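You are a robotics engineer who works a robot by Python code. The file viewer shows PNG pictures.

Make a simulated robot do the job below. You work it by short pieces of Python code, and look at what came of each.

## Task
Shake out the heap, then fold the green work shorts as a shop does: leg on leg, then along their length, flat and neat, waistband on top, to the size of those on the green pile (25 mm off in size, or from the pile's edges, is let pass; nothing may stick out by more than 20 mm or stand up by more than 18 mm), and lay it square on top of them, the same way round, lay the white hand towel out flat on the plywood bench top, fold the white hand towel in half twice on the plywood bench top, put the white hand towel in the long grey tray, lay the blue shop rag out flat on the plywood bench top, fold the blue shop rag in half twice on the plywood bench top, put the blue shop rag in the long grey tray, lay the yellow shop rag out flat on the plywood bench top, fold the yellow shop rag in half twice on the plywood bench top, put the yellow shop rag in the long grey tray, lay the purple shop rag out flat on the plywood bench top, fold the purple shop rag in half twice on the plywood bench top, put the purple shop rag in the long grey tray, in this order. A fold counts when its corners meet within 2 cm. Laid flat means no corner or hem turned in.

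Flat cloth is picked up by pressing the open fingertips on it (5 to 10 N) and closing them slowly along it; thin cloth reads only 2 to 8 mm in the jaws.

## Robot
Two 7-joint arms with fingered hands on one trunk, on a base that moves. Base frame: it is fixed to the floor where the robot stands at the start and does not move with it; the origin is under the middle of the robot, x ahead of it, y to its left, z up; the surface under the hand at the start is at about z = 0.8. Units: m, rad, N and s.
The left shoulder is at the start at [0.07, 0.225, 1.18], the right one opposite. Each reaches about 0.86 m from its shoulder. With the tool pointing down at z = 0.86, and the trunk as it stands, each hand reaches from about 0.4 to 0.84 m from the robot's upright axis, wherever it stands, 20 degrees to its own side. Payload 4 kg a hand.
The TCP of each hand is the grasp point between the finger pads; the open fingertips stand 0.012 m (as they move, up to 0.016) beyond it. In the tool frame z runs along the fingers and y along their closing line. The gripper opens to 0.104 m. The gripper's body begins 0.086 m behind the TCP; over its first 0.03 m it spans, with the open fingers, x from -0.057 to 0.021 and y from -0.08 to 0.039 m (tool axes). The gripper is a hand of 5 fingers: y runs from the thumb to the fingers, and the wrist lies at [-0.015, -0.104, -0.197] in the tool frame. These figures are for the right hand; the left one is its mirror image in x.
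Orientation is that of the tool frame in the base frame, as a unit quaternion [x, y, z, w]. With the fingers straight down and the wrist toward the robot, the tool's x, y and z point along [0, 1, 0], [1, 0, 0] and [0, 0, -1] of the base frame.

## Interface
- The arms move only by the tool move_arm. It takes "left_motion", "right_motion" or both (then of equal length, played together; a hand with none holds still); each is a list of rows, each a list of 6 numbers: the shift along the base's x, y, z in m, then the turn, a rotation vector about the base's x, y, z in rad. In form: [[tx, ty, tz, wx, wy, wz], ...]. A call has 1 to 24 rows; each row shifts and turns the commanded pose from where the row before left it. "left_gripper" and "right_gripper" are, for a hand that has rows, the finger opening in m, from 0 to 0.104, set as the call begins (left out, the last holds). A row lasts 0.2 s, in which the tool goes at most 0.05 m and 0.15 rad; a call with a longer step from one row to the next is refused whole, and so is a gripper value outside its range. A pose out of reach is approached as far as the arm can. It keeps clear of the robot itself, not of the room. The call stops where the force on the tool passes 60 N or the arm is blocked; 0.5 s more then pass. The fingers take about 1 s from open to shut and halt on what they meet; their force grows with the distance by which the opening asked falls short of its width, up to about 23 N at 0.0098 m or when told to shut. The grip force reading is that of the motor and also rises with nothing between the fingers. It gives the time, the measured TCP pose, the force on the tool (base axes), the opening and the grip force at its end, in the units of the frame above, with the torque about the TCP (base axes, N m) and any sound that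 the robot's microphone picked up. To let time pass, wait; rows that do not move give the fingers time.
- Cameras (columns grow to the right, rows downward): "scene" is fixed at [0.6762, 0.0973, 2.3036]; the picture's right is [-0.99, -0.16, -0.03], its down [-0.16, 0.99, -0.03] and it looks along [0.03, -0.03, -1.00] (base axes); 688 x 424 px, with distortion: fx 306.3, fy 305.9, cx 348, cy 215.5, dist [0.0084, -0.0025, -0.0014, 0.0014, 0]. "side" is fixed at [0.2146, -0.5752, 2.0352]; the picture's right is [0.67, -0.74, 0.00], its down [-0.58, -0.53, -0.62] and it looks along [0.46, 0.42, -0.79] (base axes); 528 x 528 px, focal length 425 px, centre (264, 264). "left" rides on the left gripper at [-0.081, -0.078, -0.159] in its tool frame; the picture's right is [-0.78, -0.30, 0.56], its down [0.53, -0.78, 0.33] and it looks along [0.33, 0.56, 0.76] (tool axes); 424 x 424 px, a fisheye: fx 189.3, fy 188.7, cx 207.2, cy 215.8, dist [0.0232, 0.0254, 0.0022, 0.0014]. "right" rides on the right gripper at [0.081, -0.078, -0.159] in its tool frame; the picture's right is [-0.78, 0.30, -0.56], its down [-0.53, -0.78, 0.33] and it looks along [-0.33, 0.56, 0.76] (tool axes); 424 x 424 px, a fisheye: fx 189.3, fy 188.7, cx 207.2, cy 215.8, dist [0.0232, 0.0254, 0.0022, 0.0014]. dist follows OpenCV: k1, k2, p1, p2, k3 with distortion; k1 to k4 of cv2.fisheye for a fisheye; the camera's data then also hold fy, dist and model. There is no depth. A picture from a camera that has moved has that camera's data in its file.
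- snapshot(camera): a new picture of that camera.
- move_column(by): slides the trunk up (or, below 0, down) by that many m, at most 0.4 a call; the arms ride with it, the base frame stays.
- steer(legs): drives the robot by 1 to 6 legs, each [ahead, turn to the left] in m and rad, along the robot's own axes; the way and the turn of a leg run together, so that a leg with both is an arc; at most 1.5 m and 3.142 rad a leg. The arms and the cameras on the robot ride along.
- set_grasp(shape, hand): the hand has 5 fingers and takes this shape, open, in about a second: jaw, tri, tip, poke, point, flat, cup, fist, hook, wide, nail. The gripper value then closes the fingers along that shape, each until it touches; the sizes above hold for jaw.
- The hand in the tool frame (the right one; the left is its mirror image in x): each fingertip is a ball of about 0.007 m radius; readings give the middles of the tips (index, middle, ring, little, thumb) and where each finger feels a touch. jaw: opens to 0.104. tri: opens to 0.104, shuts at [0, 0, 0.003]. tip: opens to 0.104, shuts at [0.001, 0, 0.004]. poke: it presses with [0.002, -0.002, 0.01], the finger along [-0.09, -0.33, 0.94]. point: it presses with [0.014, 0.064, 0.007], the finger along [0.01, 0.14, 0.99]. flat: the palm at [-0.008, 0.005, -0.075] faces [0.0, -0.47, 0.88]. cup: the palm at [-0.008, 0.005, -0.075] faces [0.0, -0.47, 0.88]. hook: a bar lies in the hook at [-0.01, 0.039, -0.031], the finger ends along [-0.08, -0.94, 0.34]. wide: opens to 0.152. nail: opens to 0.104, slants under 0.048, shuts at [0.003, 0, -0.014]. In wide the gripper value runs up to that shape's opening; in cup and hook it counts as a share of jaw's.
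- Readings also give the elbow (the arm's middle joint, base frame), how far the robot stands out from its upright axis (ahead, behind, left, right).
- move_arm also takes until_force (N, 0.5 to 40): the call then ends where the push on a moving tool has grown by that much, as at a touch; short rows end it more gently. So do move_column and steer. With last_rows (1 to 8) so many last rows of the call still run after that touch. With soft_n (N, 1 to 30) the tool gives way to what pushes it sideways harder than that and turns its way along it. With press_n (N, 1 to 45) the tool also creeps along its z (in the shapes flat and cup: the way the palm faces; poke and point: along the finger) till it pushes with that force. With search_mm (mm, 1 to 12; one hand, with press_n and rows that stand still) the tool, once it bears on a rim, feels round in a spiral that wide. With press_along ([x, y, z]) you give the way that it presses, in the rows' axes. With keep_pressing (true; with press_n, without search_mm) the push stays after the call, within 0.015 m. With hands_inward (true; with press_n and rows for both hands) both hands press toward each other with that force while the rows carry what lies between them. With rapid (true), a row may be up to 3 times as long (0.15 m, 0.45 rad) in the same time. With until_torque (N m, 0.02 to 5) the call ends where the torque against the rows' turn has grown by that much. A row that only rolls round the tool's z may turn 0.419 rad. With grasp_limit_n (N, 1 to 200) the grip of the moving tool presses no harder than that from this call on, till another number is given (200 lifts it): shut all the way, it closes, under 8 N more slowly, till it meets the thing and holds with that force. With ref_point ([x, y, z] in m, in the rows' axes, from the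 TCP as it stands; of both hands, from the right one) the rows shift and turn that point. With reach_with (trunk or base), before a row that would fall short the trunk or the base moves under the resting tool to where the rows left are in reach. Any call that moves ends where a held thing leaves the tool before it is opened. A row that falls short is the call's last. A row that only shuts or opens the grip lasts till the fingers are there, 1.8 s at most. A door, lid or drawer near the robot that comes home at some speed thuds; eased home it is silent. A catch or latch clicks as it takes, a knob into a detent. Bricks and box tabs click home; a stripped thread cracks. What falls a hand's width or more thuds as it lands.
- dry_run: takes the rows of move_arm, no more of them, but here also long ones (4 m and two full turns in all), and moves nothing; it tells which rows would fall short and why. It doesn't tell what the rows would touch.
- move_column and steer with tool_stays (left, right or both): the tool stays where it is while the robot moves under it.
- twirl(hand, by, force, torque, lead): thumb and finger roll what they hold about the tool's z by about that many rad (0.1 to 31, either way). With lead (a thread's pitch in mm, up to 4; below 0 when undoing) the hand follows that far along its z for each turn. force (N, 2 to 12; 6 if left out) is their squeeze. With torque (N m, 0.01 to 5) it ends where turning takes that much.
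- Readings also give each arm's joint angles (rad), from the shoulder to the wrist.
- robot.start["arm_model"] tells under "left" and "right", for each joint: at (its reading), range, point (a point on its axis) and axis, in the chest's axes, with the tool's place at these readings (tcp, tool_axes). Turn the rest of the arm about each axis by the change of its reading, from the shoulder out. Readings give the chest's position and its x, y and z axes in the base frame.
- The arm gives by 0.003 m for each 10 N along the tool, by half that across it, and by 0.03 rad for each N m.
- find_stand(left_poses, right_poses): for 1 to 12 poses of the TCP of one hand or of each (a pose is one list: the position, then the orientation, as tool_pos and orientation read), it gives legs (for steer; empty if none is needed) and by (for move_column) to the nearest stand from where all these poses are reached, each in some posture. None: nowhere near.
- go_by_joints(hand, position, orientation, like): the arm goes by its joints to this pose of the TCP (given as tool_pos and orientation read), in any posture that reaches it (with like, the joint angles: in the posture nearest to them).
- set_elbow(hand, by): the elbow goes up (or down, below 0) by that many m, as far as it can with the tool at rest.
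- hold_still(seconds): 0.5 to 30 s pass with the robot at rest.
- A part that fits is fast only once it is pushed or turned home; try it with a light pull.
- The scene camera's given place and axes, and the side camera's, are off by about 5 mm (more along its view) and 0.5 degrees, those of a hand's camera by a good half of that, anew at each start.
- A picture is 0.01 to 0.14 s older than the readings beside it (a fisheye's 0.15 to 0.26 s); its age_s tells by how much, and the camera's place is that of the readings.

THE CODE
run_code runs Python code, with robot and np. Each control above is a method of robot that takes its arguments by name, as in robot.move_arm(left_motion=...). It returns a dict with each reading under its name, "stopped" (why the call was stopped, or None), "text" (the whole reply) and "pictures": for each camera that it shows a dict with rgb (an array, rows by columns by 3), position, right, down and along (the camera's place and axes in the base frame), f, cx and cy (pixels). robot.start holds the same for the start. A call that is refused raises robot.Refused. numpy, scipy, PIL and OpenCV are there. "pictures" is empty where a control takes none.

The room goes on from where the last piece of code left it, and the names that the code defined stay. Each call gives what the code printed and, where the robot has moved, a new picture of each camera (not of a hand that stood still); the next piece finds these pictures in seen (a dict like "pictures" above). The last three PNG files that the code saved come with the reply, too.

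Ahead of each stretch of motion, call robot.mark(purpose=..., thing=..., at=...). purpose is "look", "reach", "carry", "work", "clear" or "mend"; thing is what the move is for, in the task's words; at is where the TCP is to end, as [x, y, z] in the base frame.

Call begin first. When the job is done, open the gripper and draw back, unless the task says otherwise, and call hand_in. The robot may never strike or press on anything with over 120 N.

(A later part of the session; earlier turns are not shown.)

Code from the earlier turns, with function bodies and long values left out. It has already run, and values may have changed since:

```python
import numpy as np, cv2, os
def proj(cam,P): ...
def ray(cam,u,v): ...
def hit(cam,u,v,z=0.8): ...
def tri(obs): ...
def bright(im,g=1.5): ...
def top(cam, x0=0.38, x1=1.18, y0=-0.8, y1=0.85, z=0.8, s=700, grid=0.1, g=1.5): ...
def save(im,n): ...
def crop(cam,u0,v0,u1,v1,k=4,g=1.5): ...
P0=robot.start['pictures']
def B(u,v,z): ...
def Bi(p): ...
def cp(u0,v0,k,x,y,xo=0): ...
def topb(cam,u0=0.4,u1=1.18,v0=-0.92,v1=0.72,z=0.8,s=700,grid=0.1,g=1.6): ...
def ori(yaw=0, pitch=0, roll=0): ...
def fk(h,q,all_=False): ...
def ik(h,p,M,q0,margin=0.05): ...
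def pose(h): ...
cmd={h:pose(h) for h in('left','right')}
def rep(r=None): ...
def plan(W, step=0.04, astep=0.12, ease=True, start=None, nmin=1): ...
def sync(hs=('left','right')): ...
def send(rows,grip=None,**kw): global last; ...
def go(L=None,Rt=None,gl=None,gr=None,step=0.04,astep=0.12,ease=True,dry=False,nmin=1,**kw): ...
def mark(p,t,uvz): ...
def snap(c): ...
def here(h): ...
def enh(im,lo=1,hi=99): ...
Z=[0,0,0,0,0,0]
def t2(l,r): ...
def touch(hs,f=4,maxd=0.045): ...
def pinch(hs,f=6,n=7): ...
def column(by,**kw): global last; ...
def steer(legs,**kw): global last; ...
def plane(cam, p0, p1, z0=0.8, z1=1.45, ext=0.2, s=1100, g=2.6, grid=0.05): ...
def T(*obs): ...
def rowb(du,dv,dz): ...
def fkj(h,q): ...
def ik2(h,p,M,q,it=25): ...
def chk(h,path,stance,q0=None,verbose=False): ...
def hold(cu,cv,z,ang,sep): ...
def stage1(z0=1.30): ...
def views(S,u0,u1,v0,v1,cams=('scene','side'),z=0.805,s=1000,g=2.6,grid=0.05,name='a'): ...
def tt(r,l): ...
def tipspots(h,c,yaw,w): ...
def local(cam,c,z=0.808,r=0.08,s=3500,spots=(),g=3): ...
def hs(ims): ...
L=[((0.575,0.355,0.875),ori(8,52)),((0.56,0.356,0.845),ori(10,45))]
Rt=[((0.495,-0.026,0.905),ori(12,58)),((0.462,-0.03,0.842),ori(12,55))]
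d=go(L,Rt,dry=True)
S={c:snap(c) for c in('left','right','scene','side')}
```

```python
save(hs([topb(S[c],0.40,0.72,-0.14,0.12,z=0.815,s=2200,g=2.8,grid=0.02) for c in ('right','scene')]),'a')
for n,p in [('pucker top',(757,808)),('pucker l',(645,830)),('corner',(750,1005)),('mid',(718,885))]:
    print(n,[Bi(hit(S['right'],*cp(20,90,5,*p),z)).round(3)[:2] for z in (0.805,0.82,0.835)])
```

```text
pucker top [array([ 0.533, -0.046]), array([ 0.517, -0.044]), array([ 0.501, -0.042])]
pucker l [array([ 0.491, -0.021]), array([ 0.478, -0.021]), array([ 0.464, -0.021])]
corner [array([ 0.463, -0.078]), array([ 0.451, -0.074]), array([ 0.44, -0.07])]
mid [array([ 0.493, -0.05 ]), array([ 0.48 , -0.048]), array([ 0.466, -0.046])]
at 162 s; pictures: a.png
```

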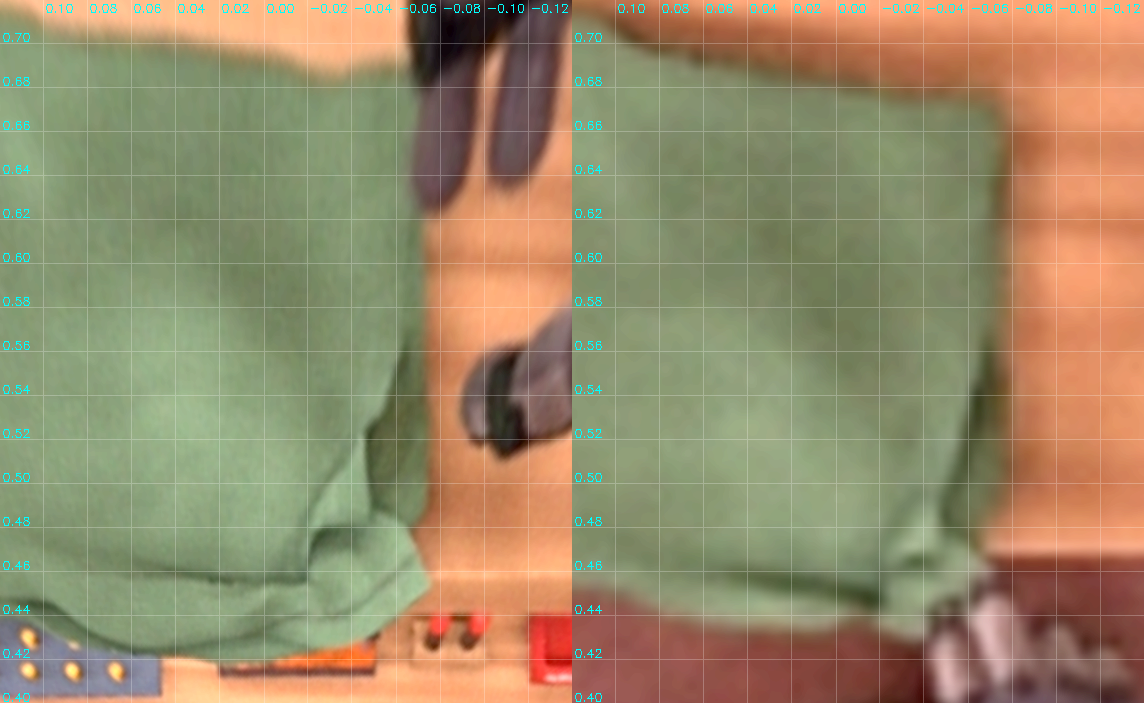

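```python
mark('reach','green work shorts',(0.492,-0.055,0.822))
steer([[0.165,np.radians(14)]]);rep()
L=[((0.50,0.15,0.90),ori(-70)),((0.492,0.045,0.85),ori(-88,-8)),((0.492,0.03,0.826),ori(-90,-8))];Rt=[((0.66,-0.03,0.93),ori(65)),((0.655,-0.10,0.93),ori(85)),((0.655,-0.11,0.93),ori(88))]
d=go(L+[((0.492,-0.055,0.826),ori(-90,-8))],Rt+[(None,None)],dry=True)
```

```text
base uv [0.142 0.014] heading 24.6 None
t 164.3 stopped None base [0.1386, 0.035, 0.579] chest z 1.2494
  left uvz [0.5635 0.4944 0.9209] yaw 19 z [ 0.4   0.14 -0.9 ] F [-0.6, -0.5, 0.2] w 0.0271 g 0.0 q [ 0.7   1.08 -1.16  1.95  0.01 -0.74  1.32] el [0.1  0.56 1.12]
  right uvz [0.5903 0.0988 0.9186] yaw 29 z [ 0.37  0.21 -0.91] F [-0.4, -0.9, -0.2] w 0.0267 g 0.0 q [ 0.14  0.61 -0.88  2.33 -0.4  -1.28  1.03] el [ 0.42 -0.3   0.97]
dry 21 every row is in reach
left fingertips at the last pose, as now bent (base frame): [[0.489, -0.001, 0.818], [0.507, 0.002, 0.819], [0.52, 0.022, 0.881], [0.531, 0.024, 0.887], [0.492, 0.04, 0.825]]
right fingertips at the last pose, as now bent (base frame): [[0.653, 0.009, 0.927], [0.67, 0.011, 0.927], [0.689, -0.014, 0.986], [0.701, -0.014, 0.993], [0.666, -0.03, 0.928]]
at 164 s; pictures: scene, right, left, side
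```

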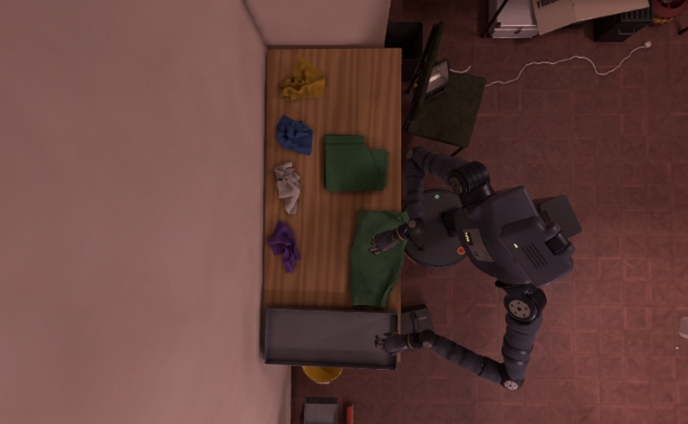

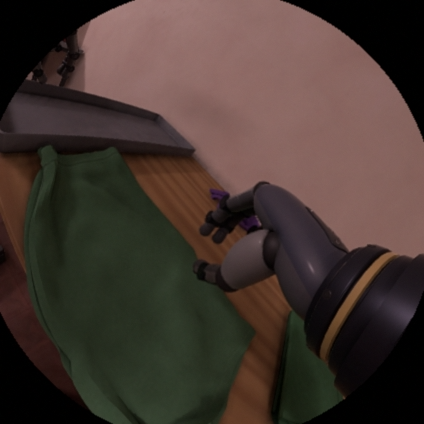

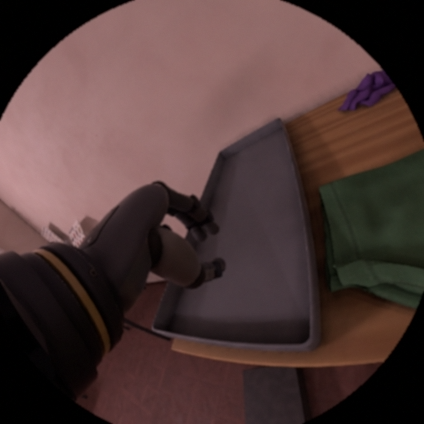

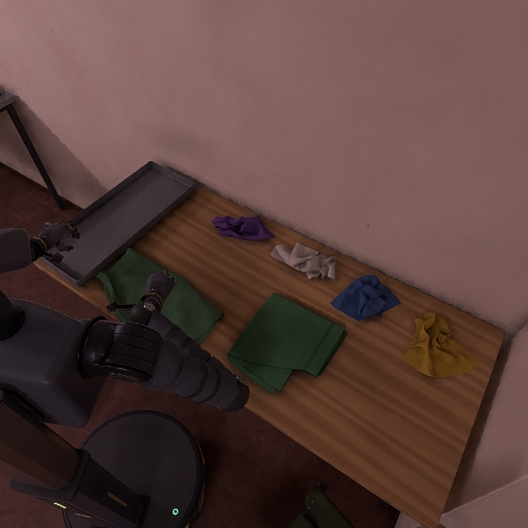

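```python
go(L,Rt,gl=0.045,gr=0.045)
mark('work','green work shorts',(0.492,-0.055,0.826))
go([((0.492,-0.055,0.826),ori(-90,-8))],step=0.015);rep()
S={c:snap(c) for c in('left','right','scene')}
save(hs([topb(S[c],0.40,0.72,-0.14,0.12,z=0.81,s=2000,g=2.8,grid=0.02) for c in ('left','right')]),'a')
save(np.hstack([crop(S['left'],150,150,350,350,4,3),crop(S['right'],40,120,240,320,4,3)]),'b')
```

```text
t 170.3 stopped None base [0.1384, 0.0349, 0.579] chest z 1.2481
  left uvz [ 0.492  -0.0545  0.8261] yaw -90 z [ 0.    0.14 -0.99] F [0.1, 0.0, -1.0] w 0.0431 g 0.0 q [ 1.03 -0.13 -1.72  1.48  1.22 -0.99 -0.39] el [0.39 0.3  1.08]
  right uvz [ 0.6557 -0.1088  0.9306] yaw 88 z [ 0.  0. -1.] F [0.1, -0.8, -0.5] w 0.0449 g 0.2 q [ 0.48  1.44 -0.8   1.97  1.82 -0.84 -0.84] el [ 0.47 -0.44  1.21]
at 170 s; pictures: scene, right, left, side, a.png, b.png
```

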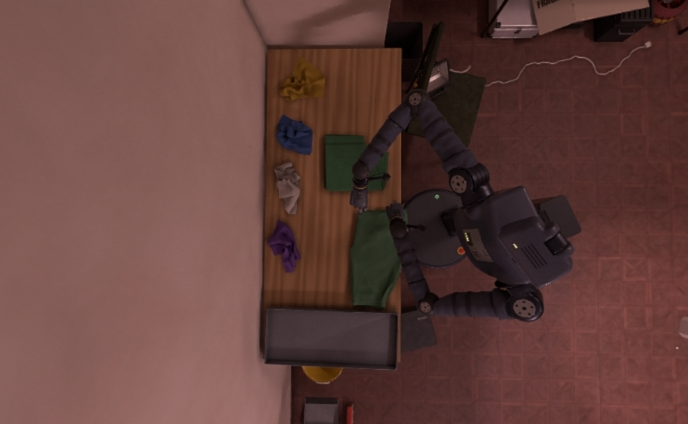

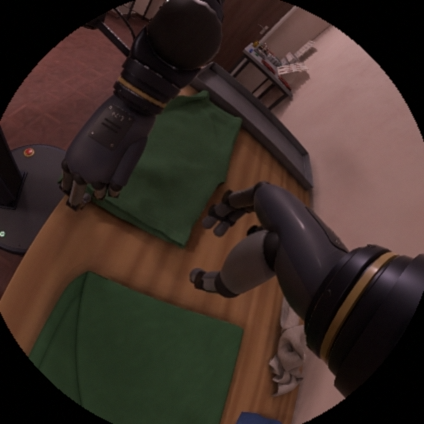

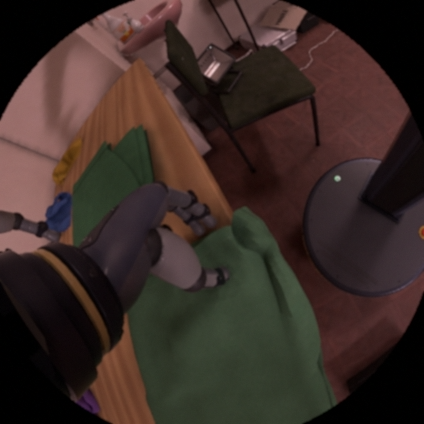

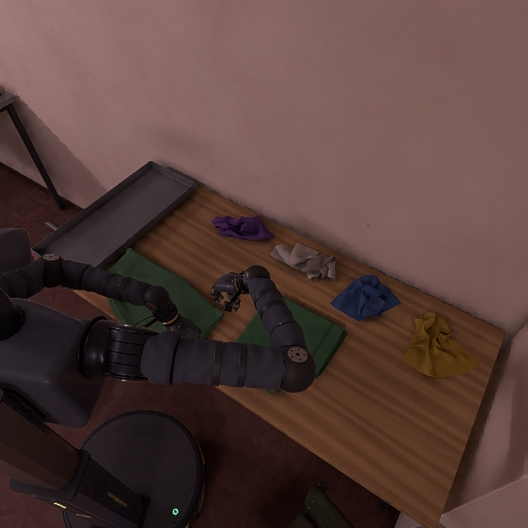

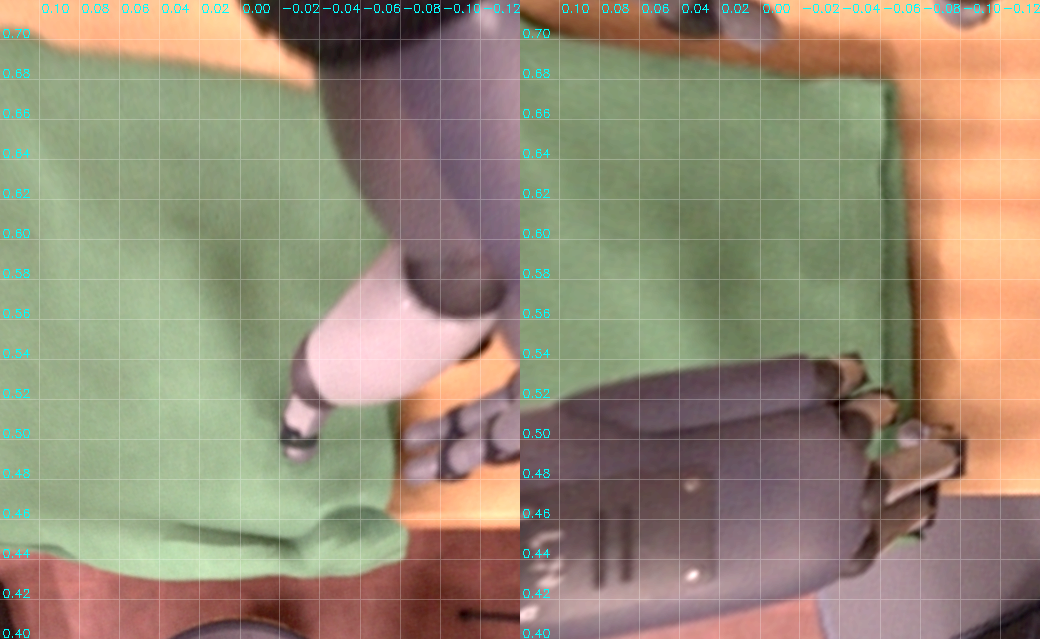

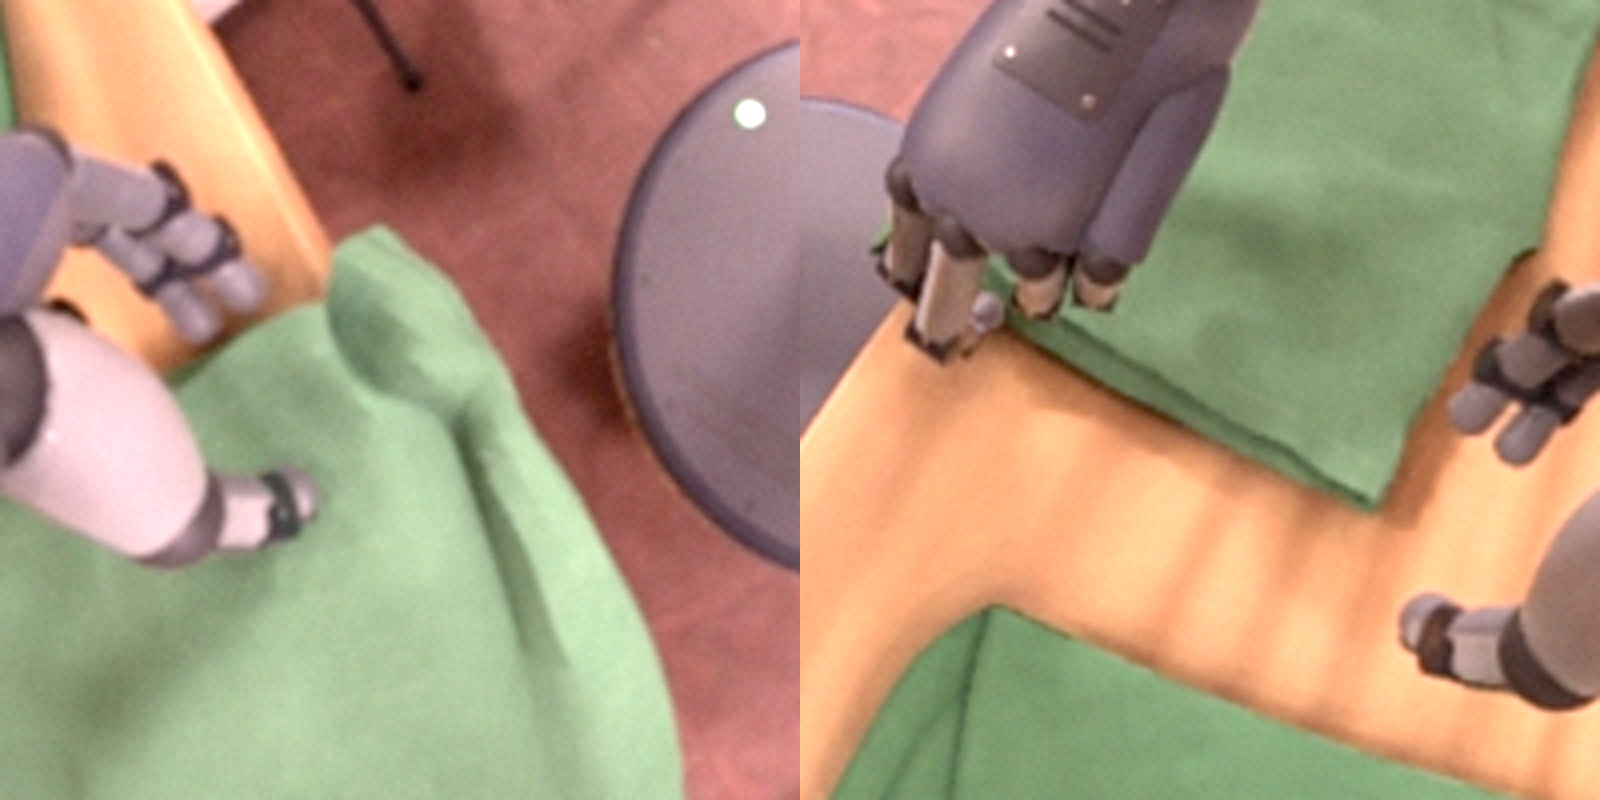

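```python
L=[((0.492,-0.056,0.83),ori(-90)),((0.492,-0.057,0.826),ori(-90))];Rt=[((0.655,-0.06,0.86),ori(90)),((0.655,-0.052,0.826),ori(90))]
d=go(L+[((0.492,-0.057,0.812),None),((0.492,0.035,0.97),None),((0.492,0.125,0.99),None),((0.492,0.235,0.93),None),((0.492,0.275,0.835),None)],Rt+[((0.655,-0.052,0.812),None),((0.655,0.035,0.97),None),((0.655,0.125,0.99),None),((0.655,0.235,0.93),None),((0.655,0.275,0.835),None)],dry=True)
if 'every row' in d['text']:
    go(L,Rt,step=0.03)
    touch(['left','right'],f=3,maxd=0.025)
    pinch(['left','right'],f=7);rep()
    mark('work','green work shorts',(0.655,0.277,0.835))
    go([((0.492,-0.045,0.885),None)],[((0.655,-0.04,0.885),None)],step=0.025);rep()
    S={c:snap(c) for c in('left','right','side')}
    save(np.hstack([crop(S['left'],150,170,350,370,4,3),crop(S['right'],70,130,270,330,4,3)]),'b')
```

```text
dry 19 every row is in reach
left fingertips at the last pose, as now bent (base frame): [[0.441, 0.314, 0.83], [0.459, 0.317, 0.83], [0.469, 0.356, 0.89], [0.48, 0.359, 0.896], [0.442, 0.376, 0.83]]
right fingertips at the last pose, as now bent (base frame): [[0.593, 0.399, 0.832], [0.61, 0.4, 0.832], [0.632, 0.367, 0.891], [0.644, 0.368, 0.898], [0.611, 0.341, 0.833]]
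pinch z {'left': np.float64(0.8164), 'right': np.float64(0.8137)} {'left': (0.0001, 23.4, [0.01, 0.87, 5.64]), 'right': (0.0, 22.9, [-0.57, 2.46, 7.28])}
t 176.9 stopped None base [0.1384, 0.0349, 0.579] chest z 1.2495
  left uvz [ 0.4915 -0.058   0.8161] yaw -90 z [-0.  0. -1.] F [0.4, -1.0, 5.4] w 0.0001 g 23.4 q [ 0.9  -0.05 -1.62  1.47  1.23 -0.93 -0.55] el [0.37 0.32 1.04]
  right uvz [ 0.6539 -0.0493  0.8163] yaw 90 z [-0.    0.01 -1.  ] F [-1.0, 0.7, 6.3] w 0.0 g 22.9 q [ 0.44  1.11 -0.9   1.76  1.56 -0.78 -0.85] el [ 0.49 -0.39  1.11]
t 178.2 stopped None base [0.1385, 0.0349, 0.579] chest z 1.2502
  left uvz [ 0.4909 -0.0443  0.8811] yaw -90 z [-0.  0. -1.] F [0.2, -0.8, -0.9] w 0.0001 g 22.9 q [ 1.   -0.01 -1.55  1.63  1.26 -1.04 -0.44] el [0.38 0.34 1.07]
  right uvz [ 0.6545 -0.0417  0.8802] yaw 90 z [-0.  0. -1.] F [-0.8, 1.1, -0.2] w 0.0 g 23.0 q [ 0.52  1.17 -0.85  1.89  1.56 -0.88 -0.71] el [ 0.5  -0.4   1.13]
at 178 s; pictures: scene, right, left, side, b.png
```

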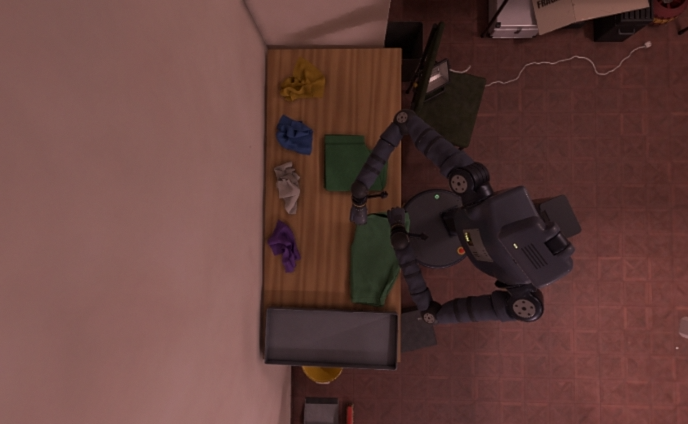

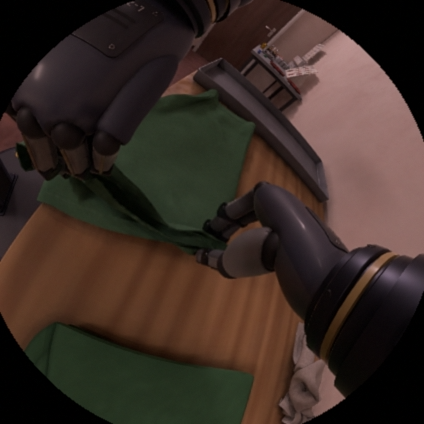

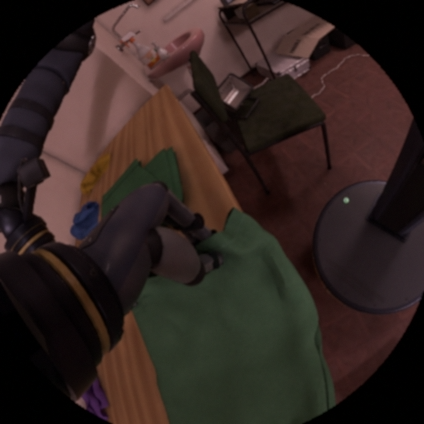

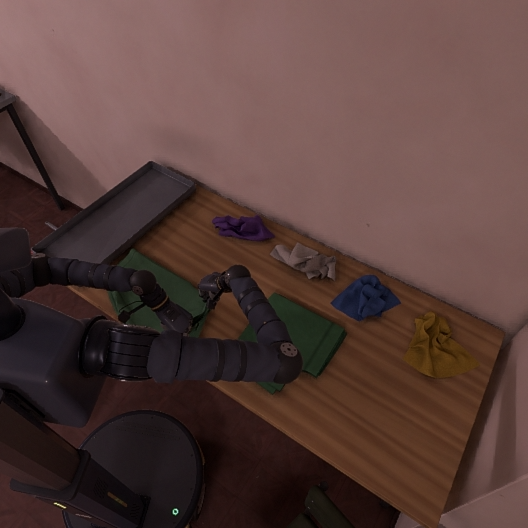

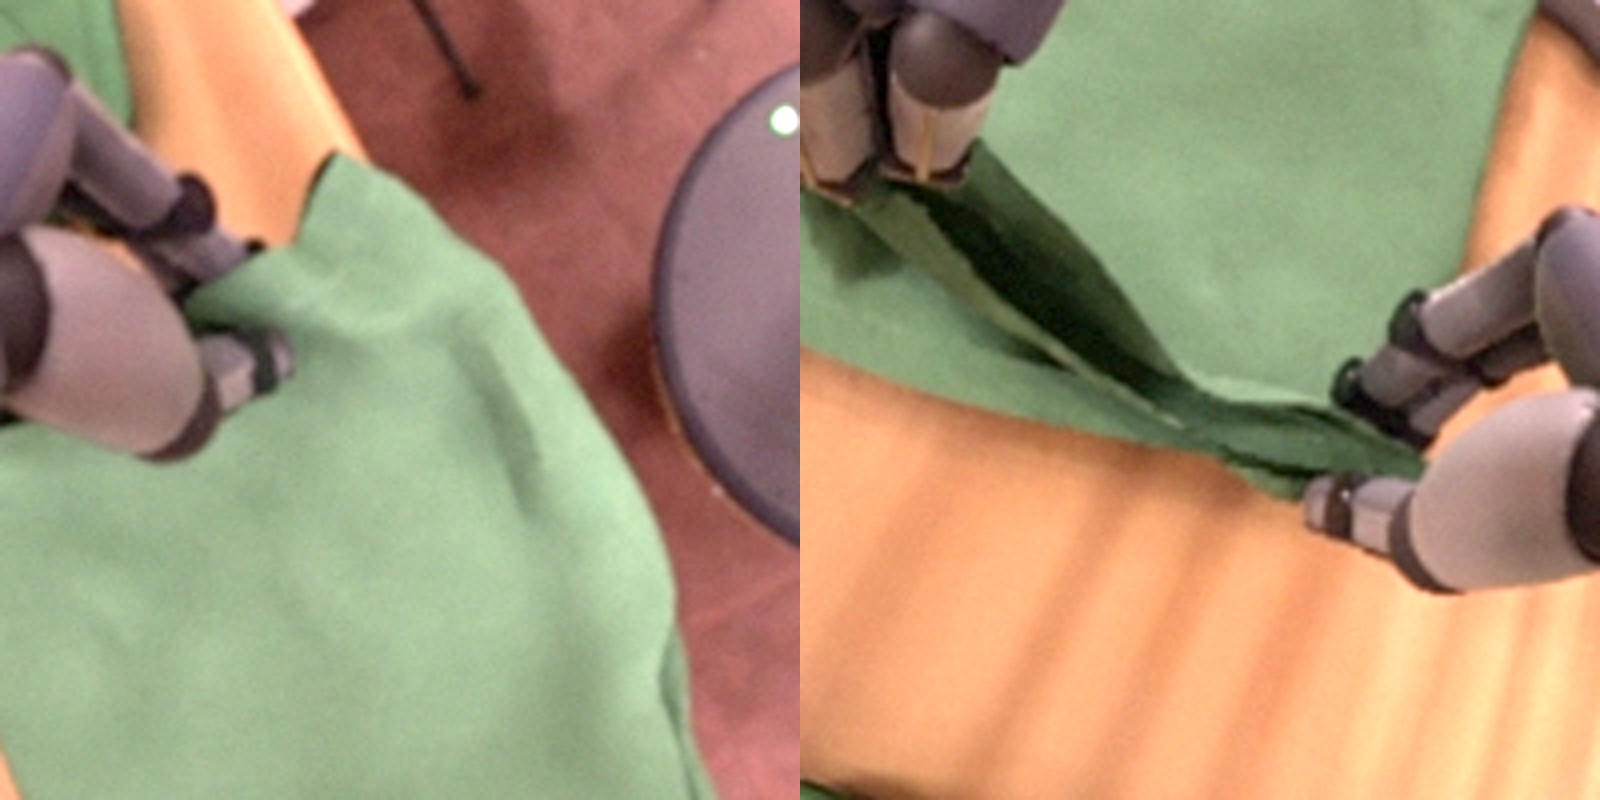

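```python
for p in [(0.675,-0.068,0.803),(0.47,-0.075,0.803),(0.57,-0.073,0.803)]:
    print((proj(S['right'],B(*p))[0]-[70,130])*4+[800,0])
S['scene']=snap('scene')
save(hs([topb(S[c],0.40,0.76,-0.14,0.42,z=0.805,s=1300,g=2.8,grid=0.05) for c in ('right','scene')]),'a')
```

```text
[1234.91012551  620.03959875]
[670.60214952 309.0053315 ]
[942.36072891 481.18665222]
at 179 s; pictures: a.png
```

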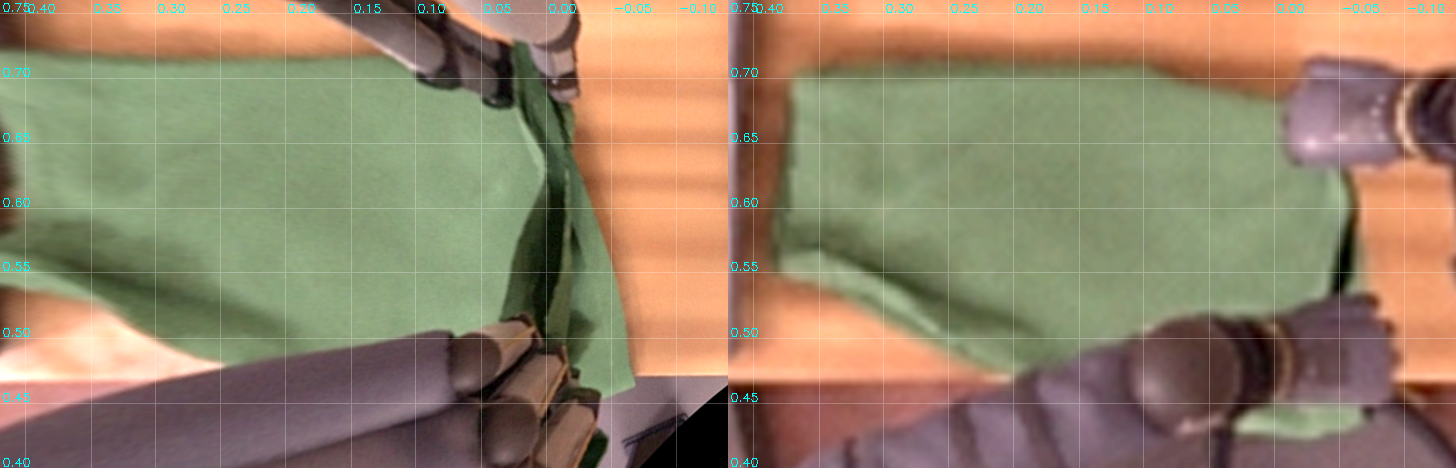

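```python
mark('mend','green work shorts',(0.492,-0.039,0.815))
go([((0.492,-0.036,0.832),ori(-90,-3))],[((0.655,-0.048,0.832),None)],step=0.025)
send({'left':[Z]*3},{'left':0.048});rep()
S={c:snap(c) for c in('left','right')}
c=(0.492,-0.038)
save(hs([local(S[k],c,z=0.805,spots=tipspots('left',c,-90,0.048)) for k in ('left','right')]),'a')
save(np.hstack([crop(S['left'],150,170,350,370,4,3),crop(S['right'],0,100,200,300,4,3)]),'b')
```

```text
!! off right [ 0.0001 -0.0012 -0.006 ] 0.005
t: 179.7
left_tool_pos: [0.4922, 0.0392, 0.8276]
left_orientation: [0.997, 0.074, -0.003, -0.026]
left_contact_force: [0.7, -0.4, 0.3]
left_ft_torque: [-0.02, 0.01, 0.02]
left_width: 0.0001
left_finger_force: 22.7
left_shape: tri
left_fingertips: [[-0.0084, -0.0016, 0.0033], [0.0089, -0.0039, 0.0023], [0.0252, -0.0037, -0.0659], [0.0371, -0.0055, -0.0697], [-0.0002, -0.0145, 0.0014]]
left_joint an
t 181.3 stopped None base [0.1384, 0.0349, 0.579] chest z 1.2502
  left uvz [ 0.4927 -0.0343  0.8275] yaw -90 z [-0.    0.05 -1.  ] F [-0.1, -0.4, -0.4] w 0.0481 g 0.1 q [ 0.94 -0.02 -1.61  1.54  1.22 -1.   -0.51] el [0.37 0.34 1.06]
  right uvz [ 0.6553 -0.0495  0.8261] yaw 90 z [-0.  0. -1.] F [0.0, 0.3, 0.5] w 0.0 g 22.8 q [ 0.45  1.12 -0.88  1.78  1.56 -0.8  -0.82] el [ 0.49 -0.39  1.11]
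at 181 s; pictures: scene, right, left, side, a.png, b.png
```

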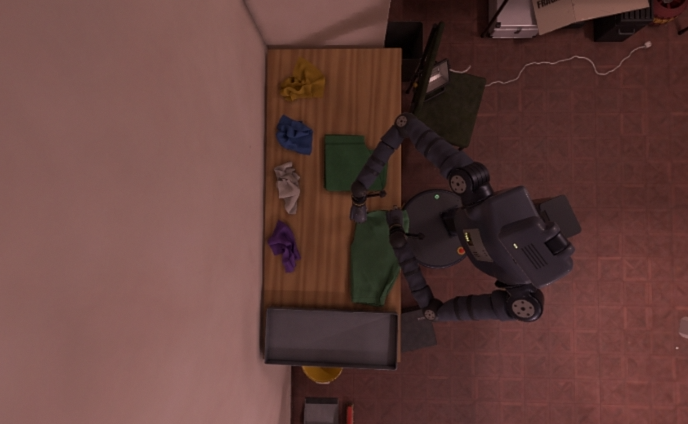

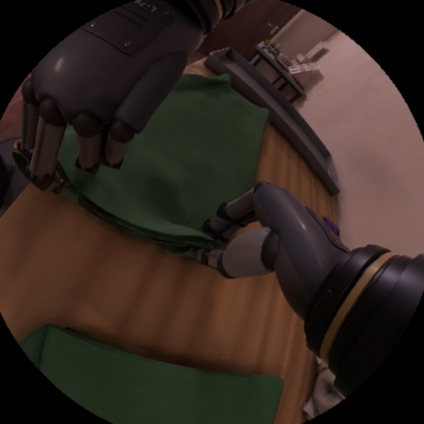

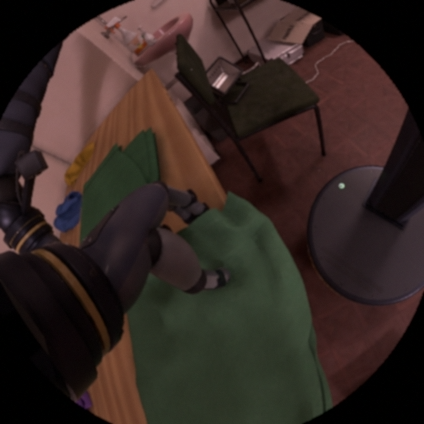

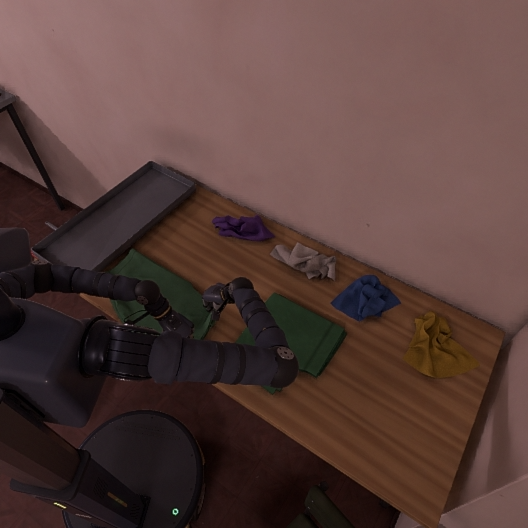

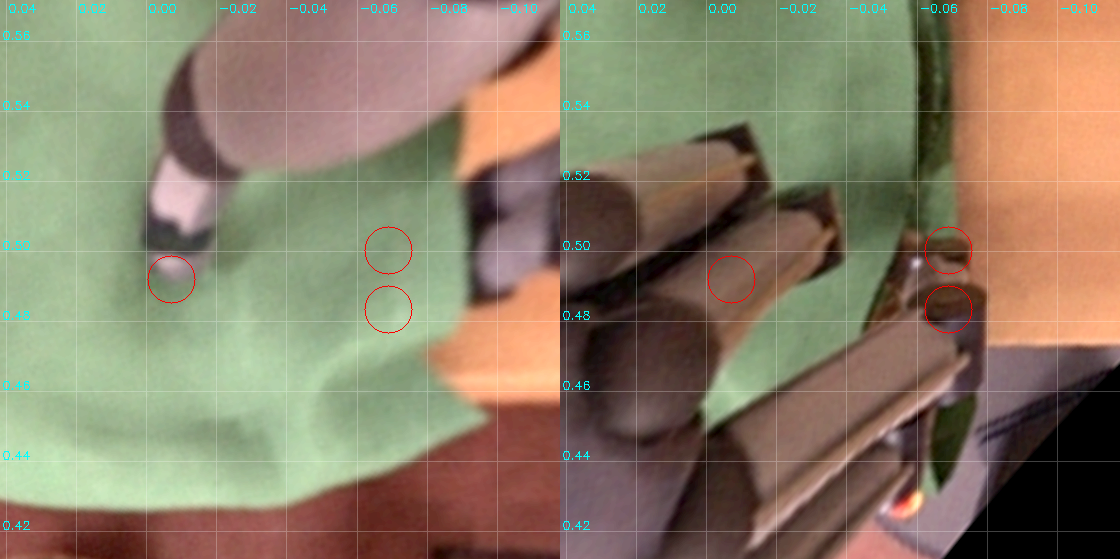

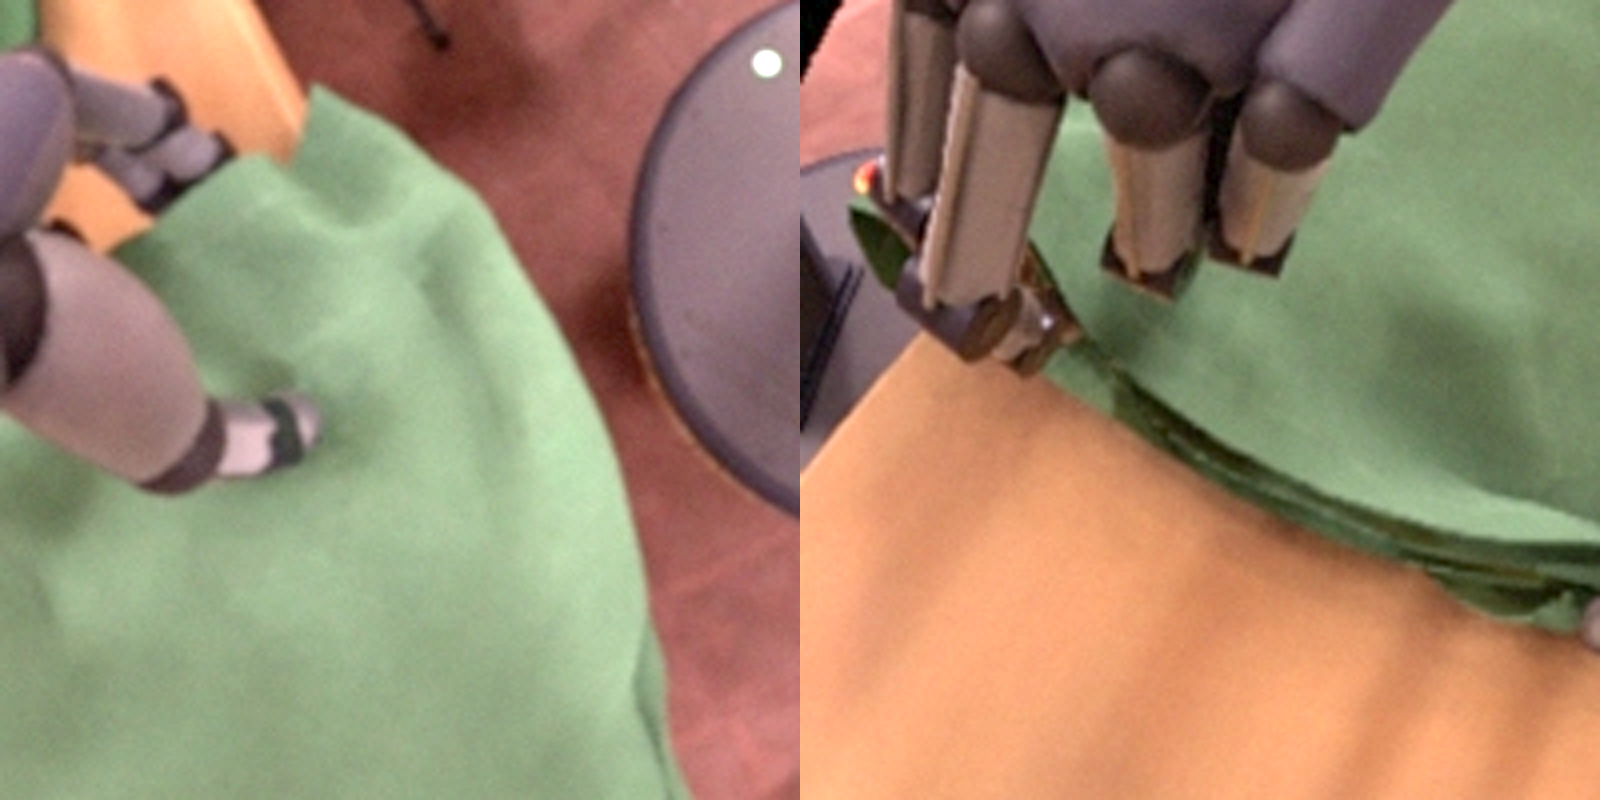

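```python
_send0=send
def send(rows,grip=None,**kw):
    r=_send0(rows,grip,**kw)
    for h in rows:
        if np.linalg.norm(pose(h)[0]-cmd[h][0])>0.0025: cmd[h]=(pose(h)[0],cmd[h][1])
    return r
sync()
send({'left':[rowb(0,0.002,-0.005)]+[rowb(0,0,-0.005)]*4},until_force=4)
pinch('left',f=9);rep()
go([((0.492,-0.028,0.88),ori(-90))],[((0.655,-0.04,0.88),ori(90))],step=0.025);rep()
S={c:snap(c) for c in('left','right')}
save(np.hstack([crop(S['left'],150,170,350,370,4,3),crop(S['right'],0,100,200,300,4,3)]),'b')
```

```text
pinch z {'left': np.float64(0.8151)} {'left': (0.0105, 0.0, [0.19, -0.59, 8.34])}
t 185.9 stopped None base [0.1384, 0.0349, 0.579] chest z 1.2506
  left uvz [ 0.4931 -0.0347  0.8143] yaw -90 z [ 0.    0.05 -1.  ] F [-0.4, -1.7, 7.9] w 0.0105 g 0.0 q [ 0.92 -0.02 -1.62  1.5   1.21 -0.97 -0.54] el [0.36 0.33 1.05]
  right uvz [ 0.6547 -0.0497  0.8263] yaw 90 z [-0.  0. -1.] F [-0.7, 0.6, 0.1] w 0.0 g 22.7 q [ 0.45  1.12 -0.88  1.78  1.56 -0.8  -0.82] el [ 0.49 -0.39  1.11]
t 187.2 stopped None base [0.1385, 0.0349, 0.579] chest z 1.2499
  left uvz [ 0.4926 -0.0251  0.8757] yaw -90 z [ 0.01  0.   -1.  ] F [1.3, 1.2, -0.4] w 0.0001 g 23.7 q [ 0.98  0.05 -1.54  1.66  1.26 -1.04 -0.48] el [0.37 0.36 1.07]
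  right uvz [ 0.6554 -0.0396  0.8802] yaw 90 z [-0.  0. -1.] F [0.6, 0.0, -0.6] w 0.0 g 23.1 q [ 0.52  1.17 -0.84  1.89  1.55 -0.89 -0.7 ] el [ 0.5  -0.4   1.13]
at 187 s; pictures: scene, right, left, side, b.png
```

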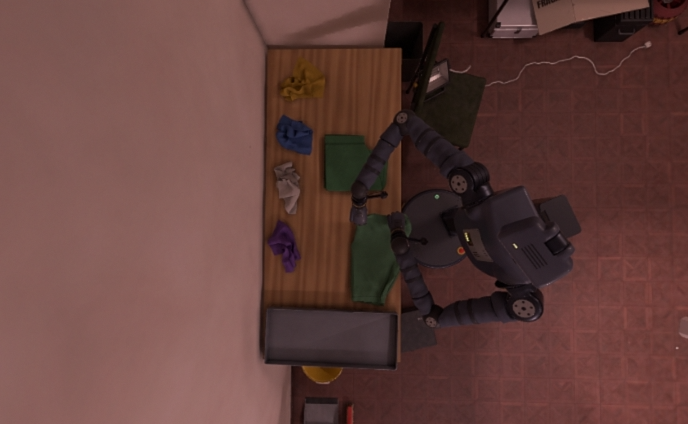

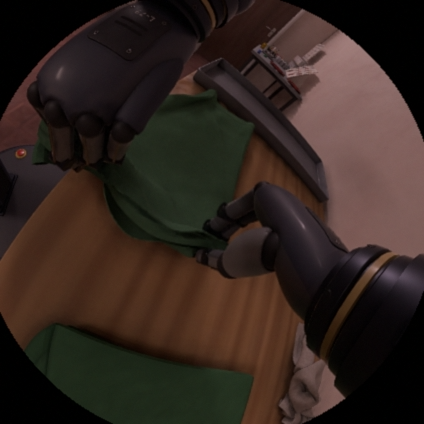

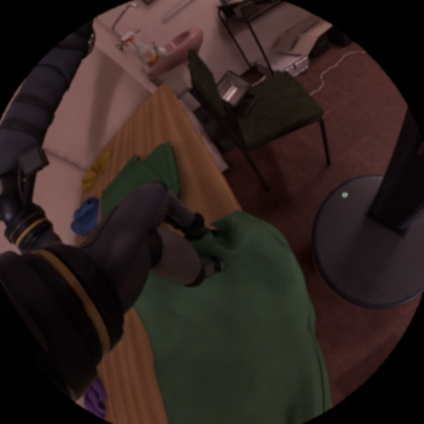

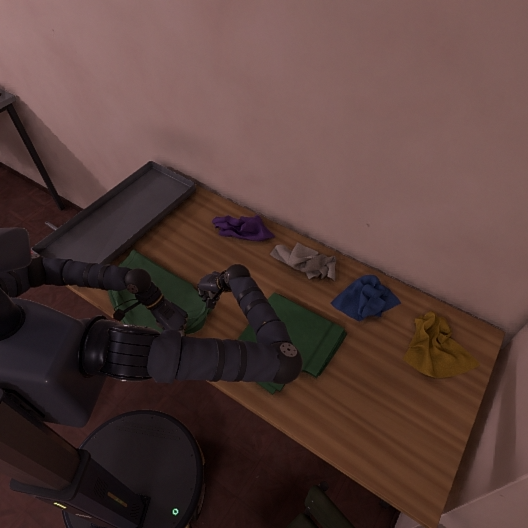

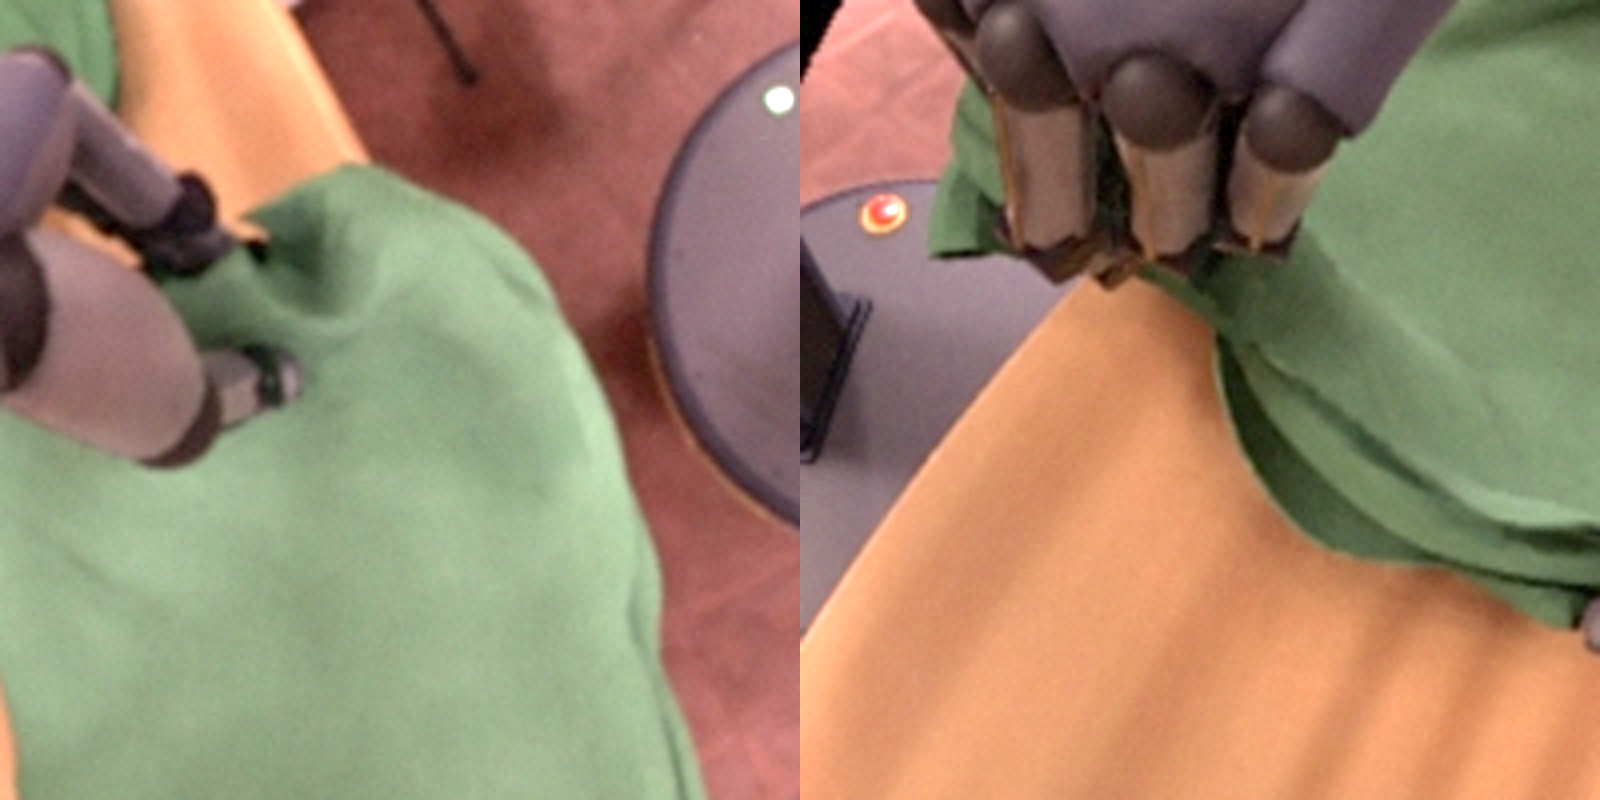

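```python
S={c:snap(c) for c in('scene','side','right')}
views(S,0.38,0.85,-0.15,0.45,('scene','side'),s=1250,z=0.81)
```

```text
at 187 s; pictures: a.png
```

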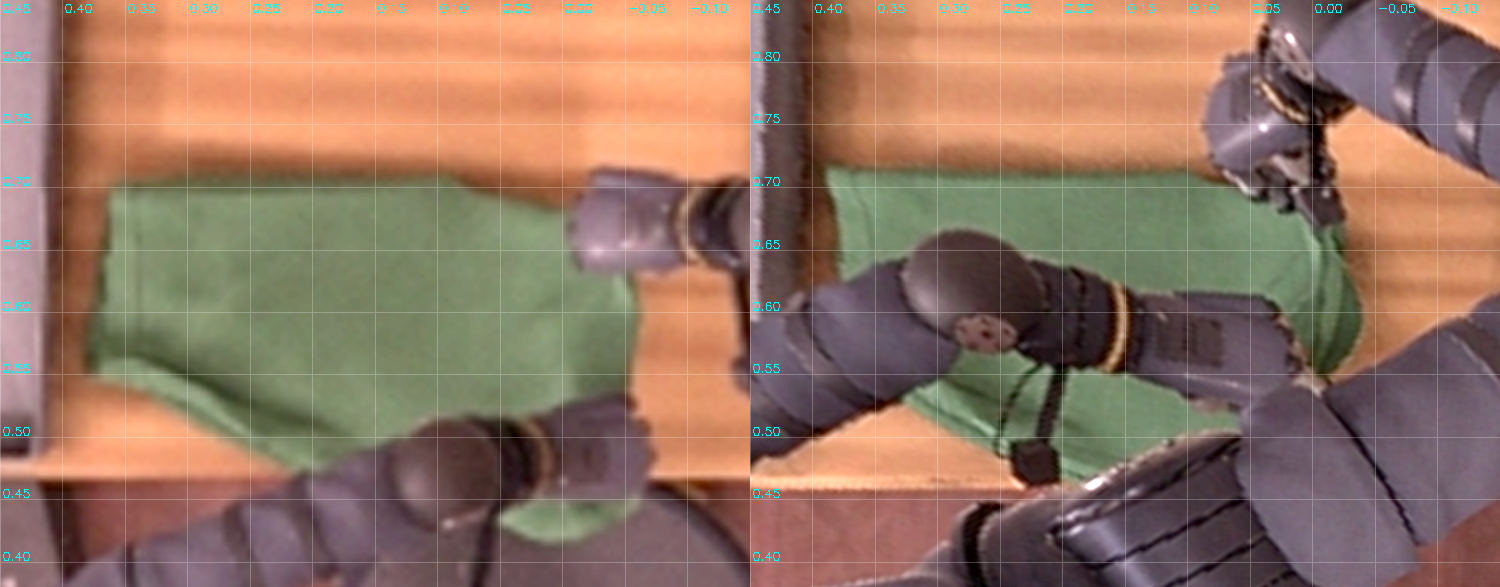

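```python
mark('work','green work shorts',(0.655,0.25,0.84))
L=[((0.492,0.035,0.94),None),((0.492,0.115,0.955),None),((0.492,0.19,0.915),ori(-90,10)),((0.492,0.222,0.86),ori(-90,20))]
Rt=[((0.655,0.025,0.952),None),((0.655,0.115,0.97),None),((0.655,0.2,0.925),ori(90,-8)),((0.655,0.238,0.86),ori(90,-15))]
d=go(L,Rt,dry=True)
if 'every row' in d['text']:
    go(L,Rt,step=0.03);rep()
S={c:snap(c) for c in('scene','side','right','left')}
views(S,0.38,0.85,-0.05,0.45,('scene','side','right'),s=1100,z=0.81)
```

```text
dry 11 every row is in reach
left fingertips at the last pose, as now bent (base frame): [[0.444, 0.291, 0.856], [0.462, 0.292, 0.855], [0.472, 0.324, 0.916], [0.484, 0.327, 0.922], [0.45, 0.309, 0.85]]
right fingertips at the last pose, as now bent (base frame): [[0.604, 0.339, 0.855], [0.62, 0.338, 0.855], [0.635, 0.35, 0.926], [0.647, 0.351, 0.931], [0.614, 0.324, 0.86]]
t 190.5 stopped None base [0.1384, 0.0349, 0.579] chest z 1.2503
  left uvz [0.4921 0.2213 0.8587] yaw -90 z [-0.   -0.34 -0.94] F [0.3, 0.1, 0.0] w 0.0001 g 23.0 q [ 0.78  0.64 -1.19  1.57  1.96 -1.14 -1.45] el [0.22 0.5  1.06]
  right uvz [0.6557 0.2378 0.8609] yaw 90 z [ 0.   -0.26 -0.96] F [0.2, -0.1, 0.3] w 0.0 g 23.1 q [ 0.99  0.26 -1.18  1.29  1.06 -1.24 -0.26] el [ 0.58 -0.11  1.08]
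at 191 s; pictures: scene, right, left, side, a.png
```

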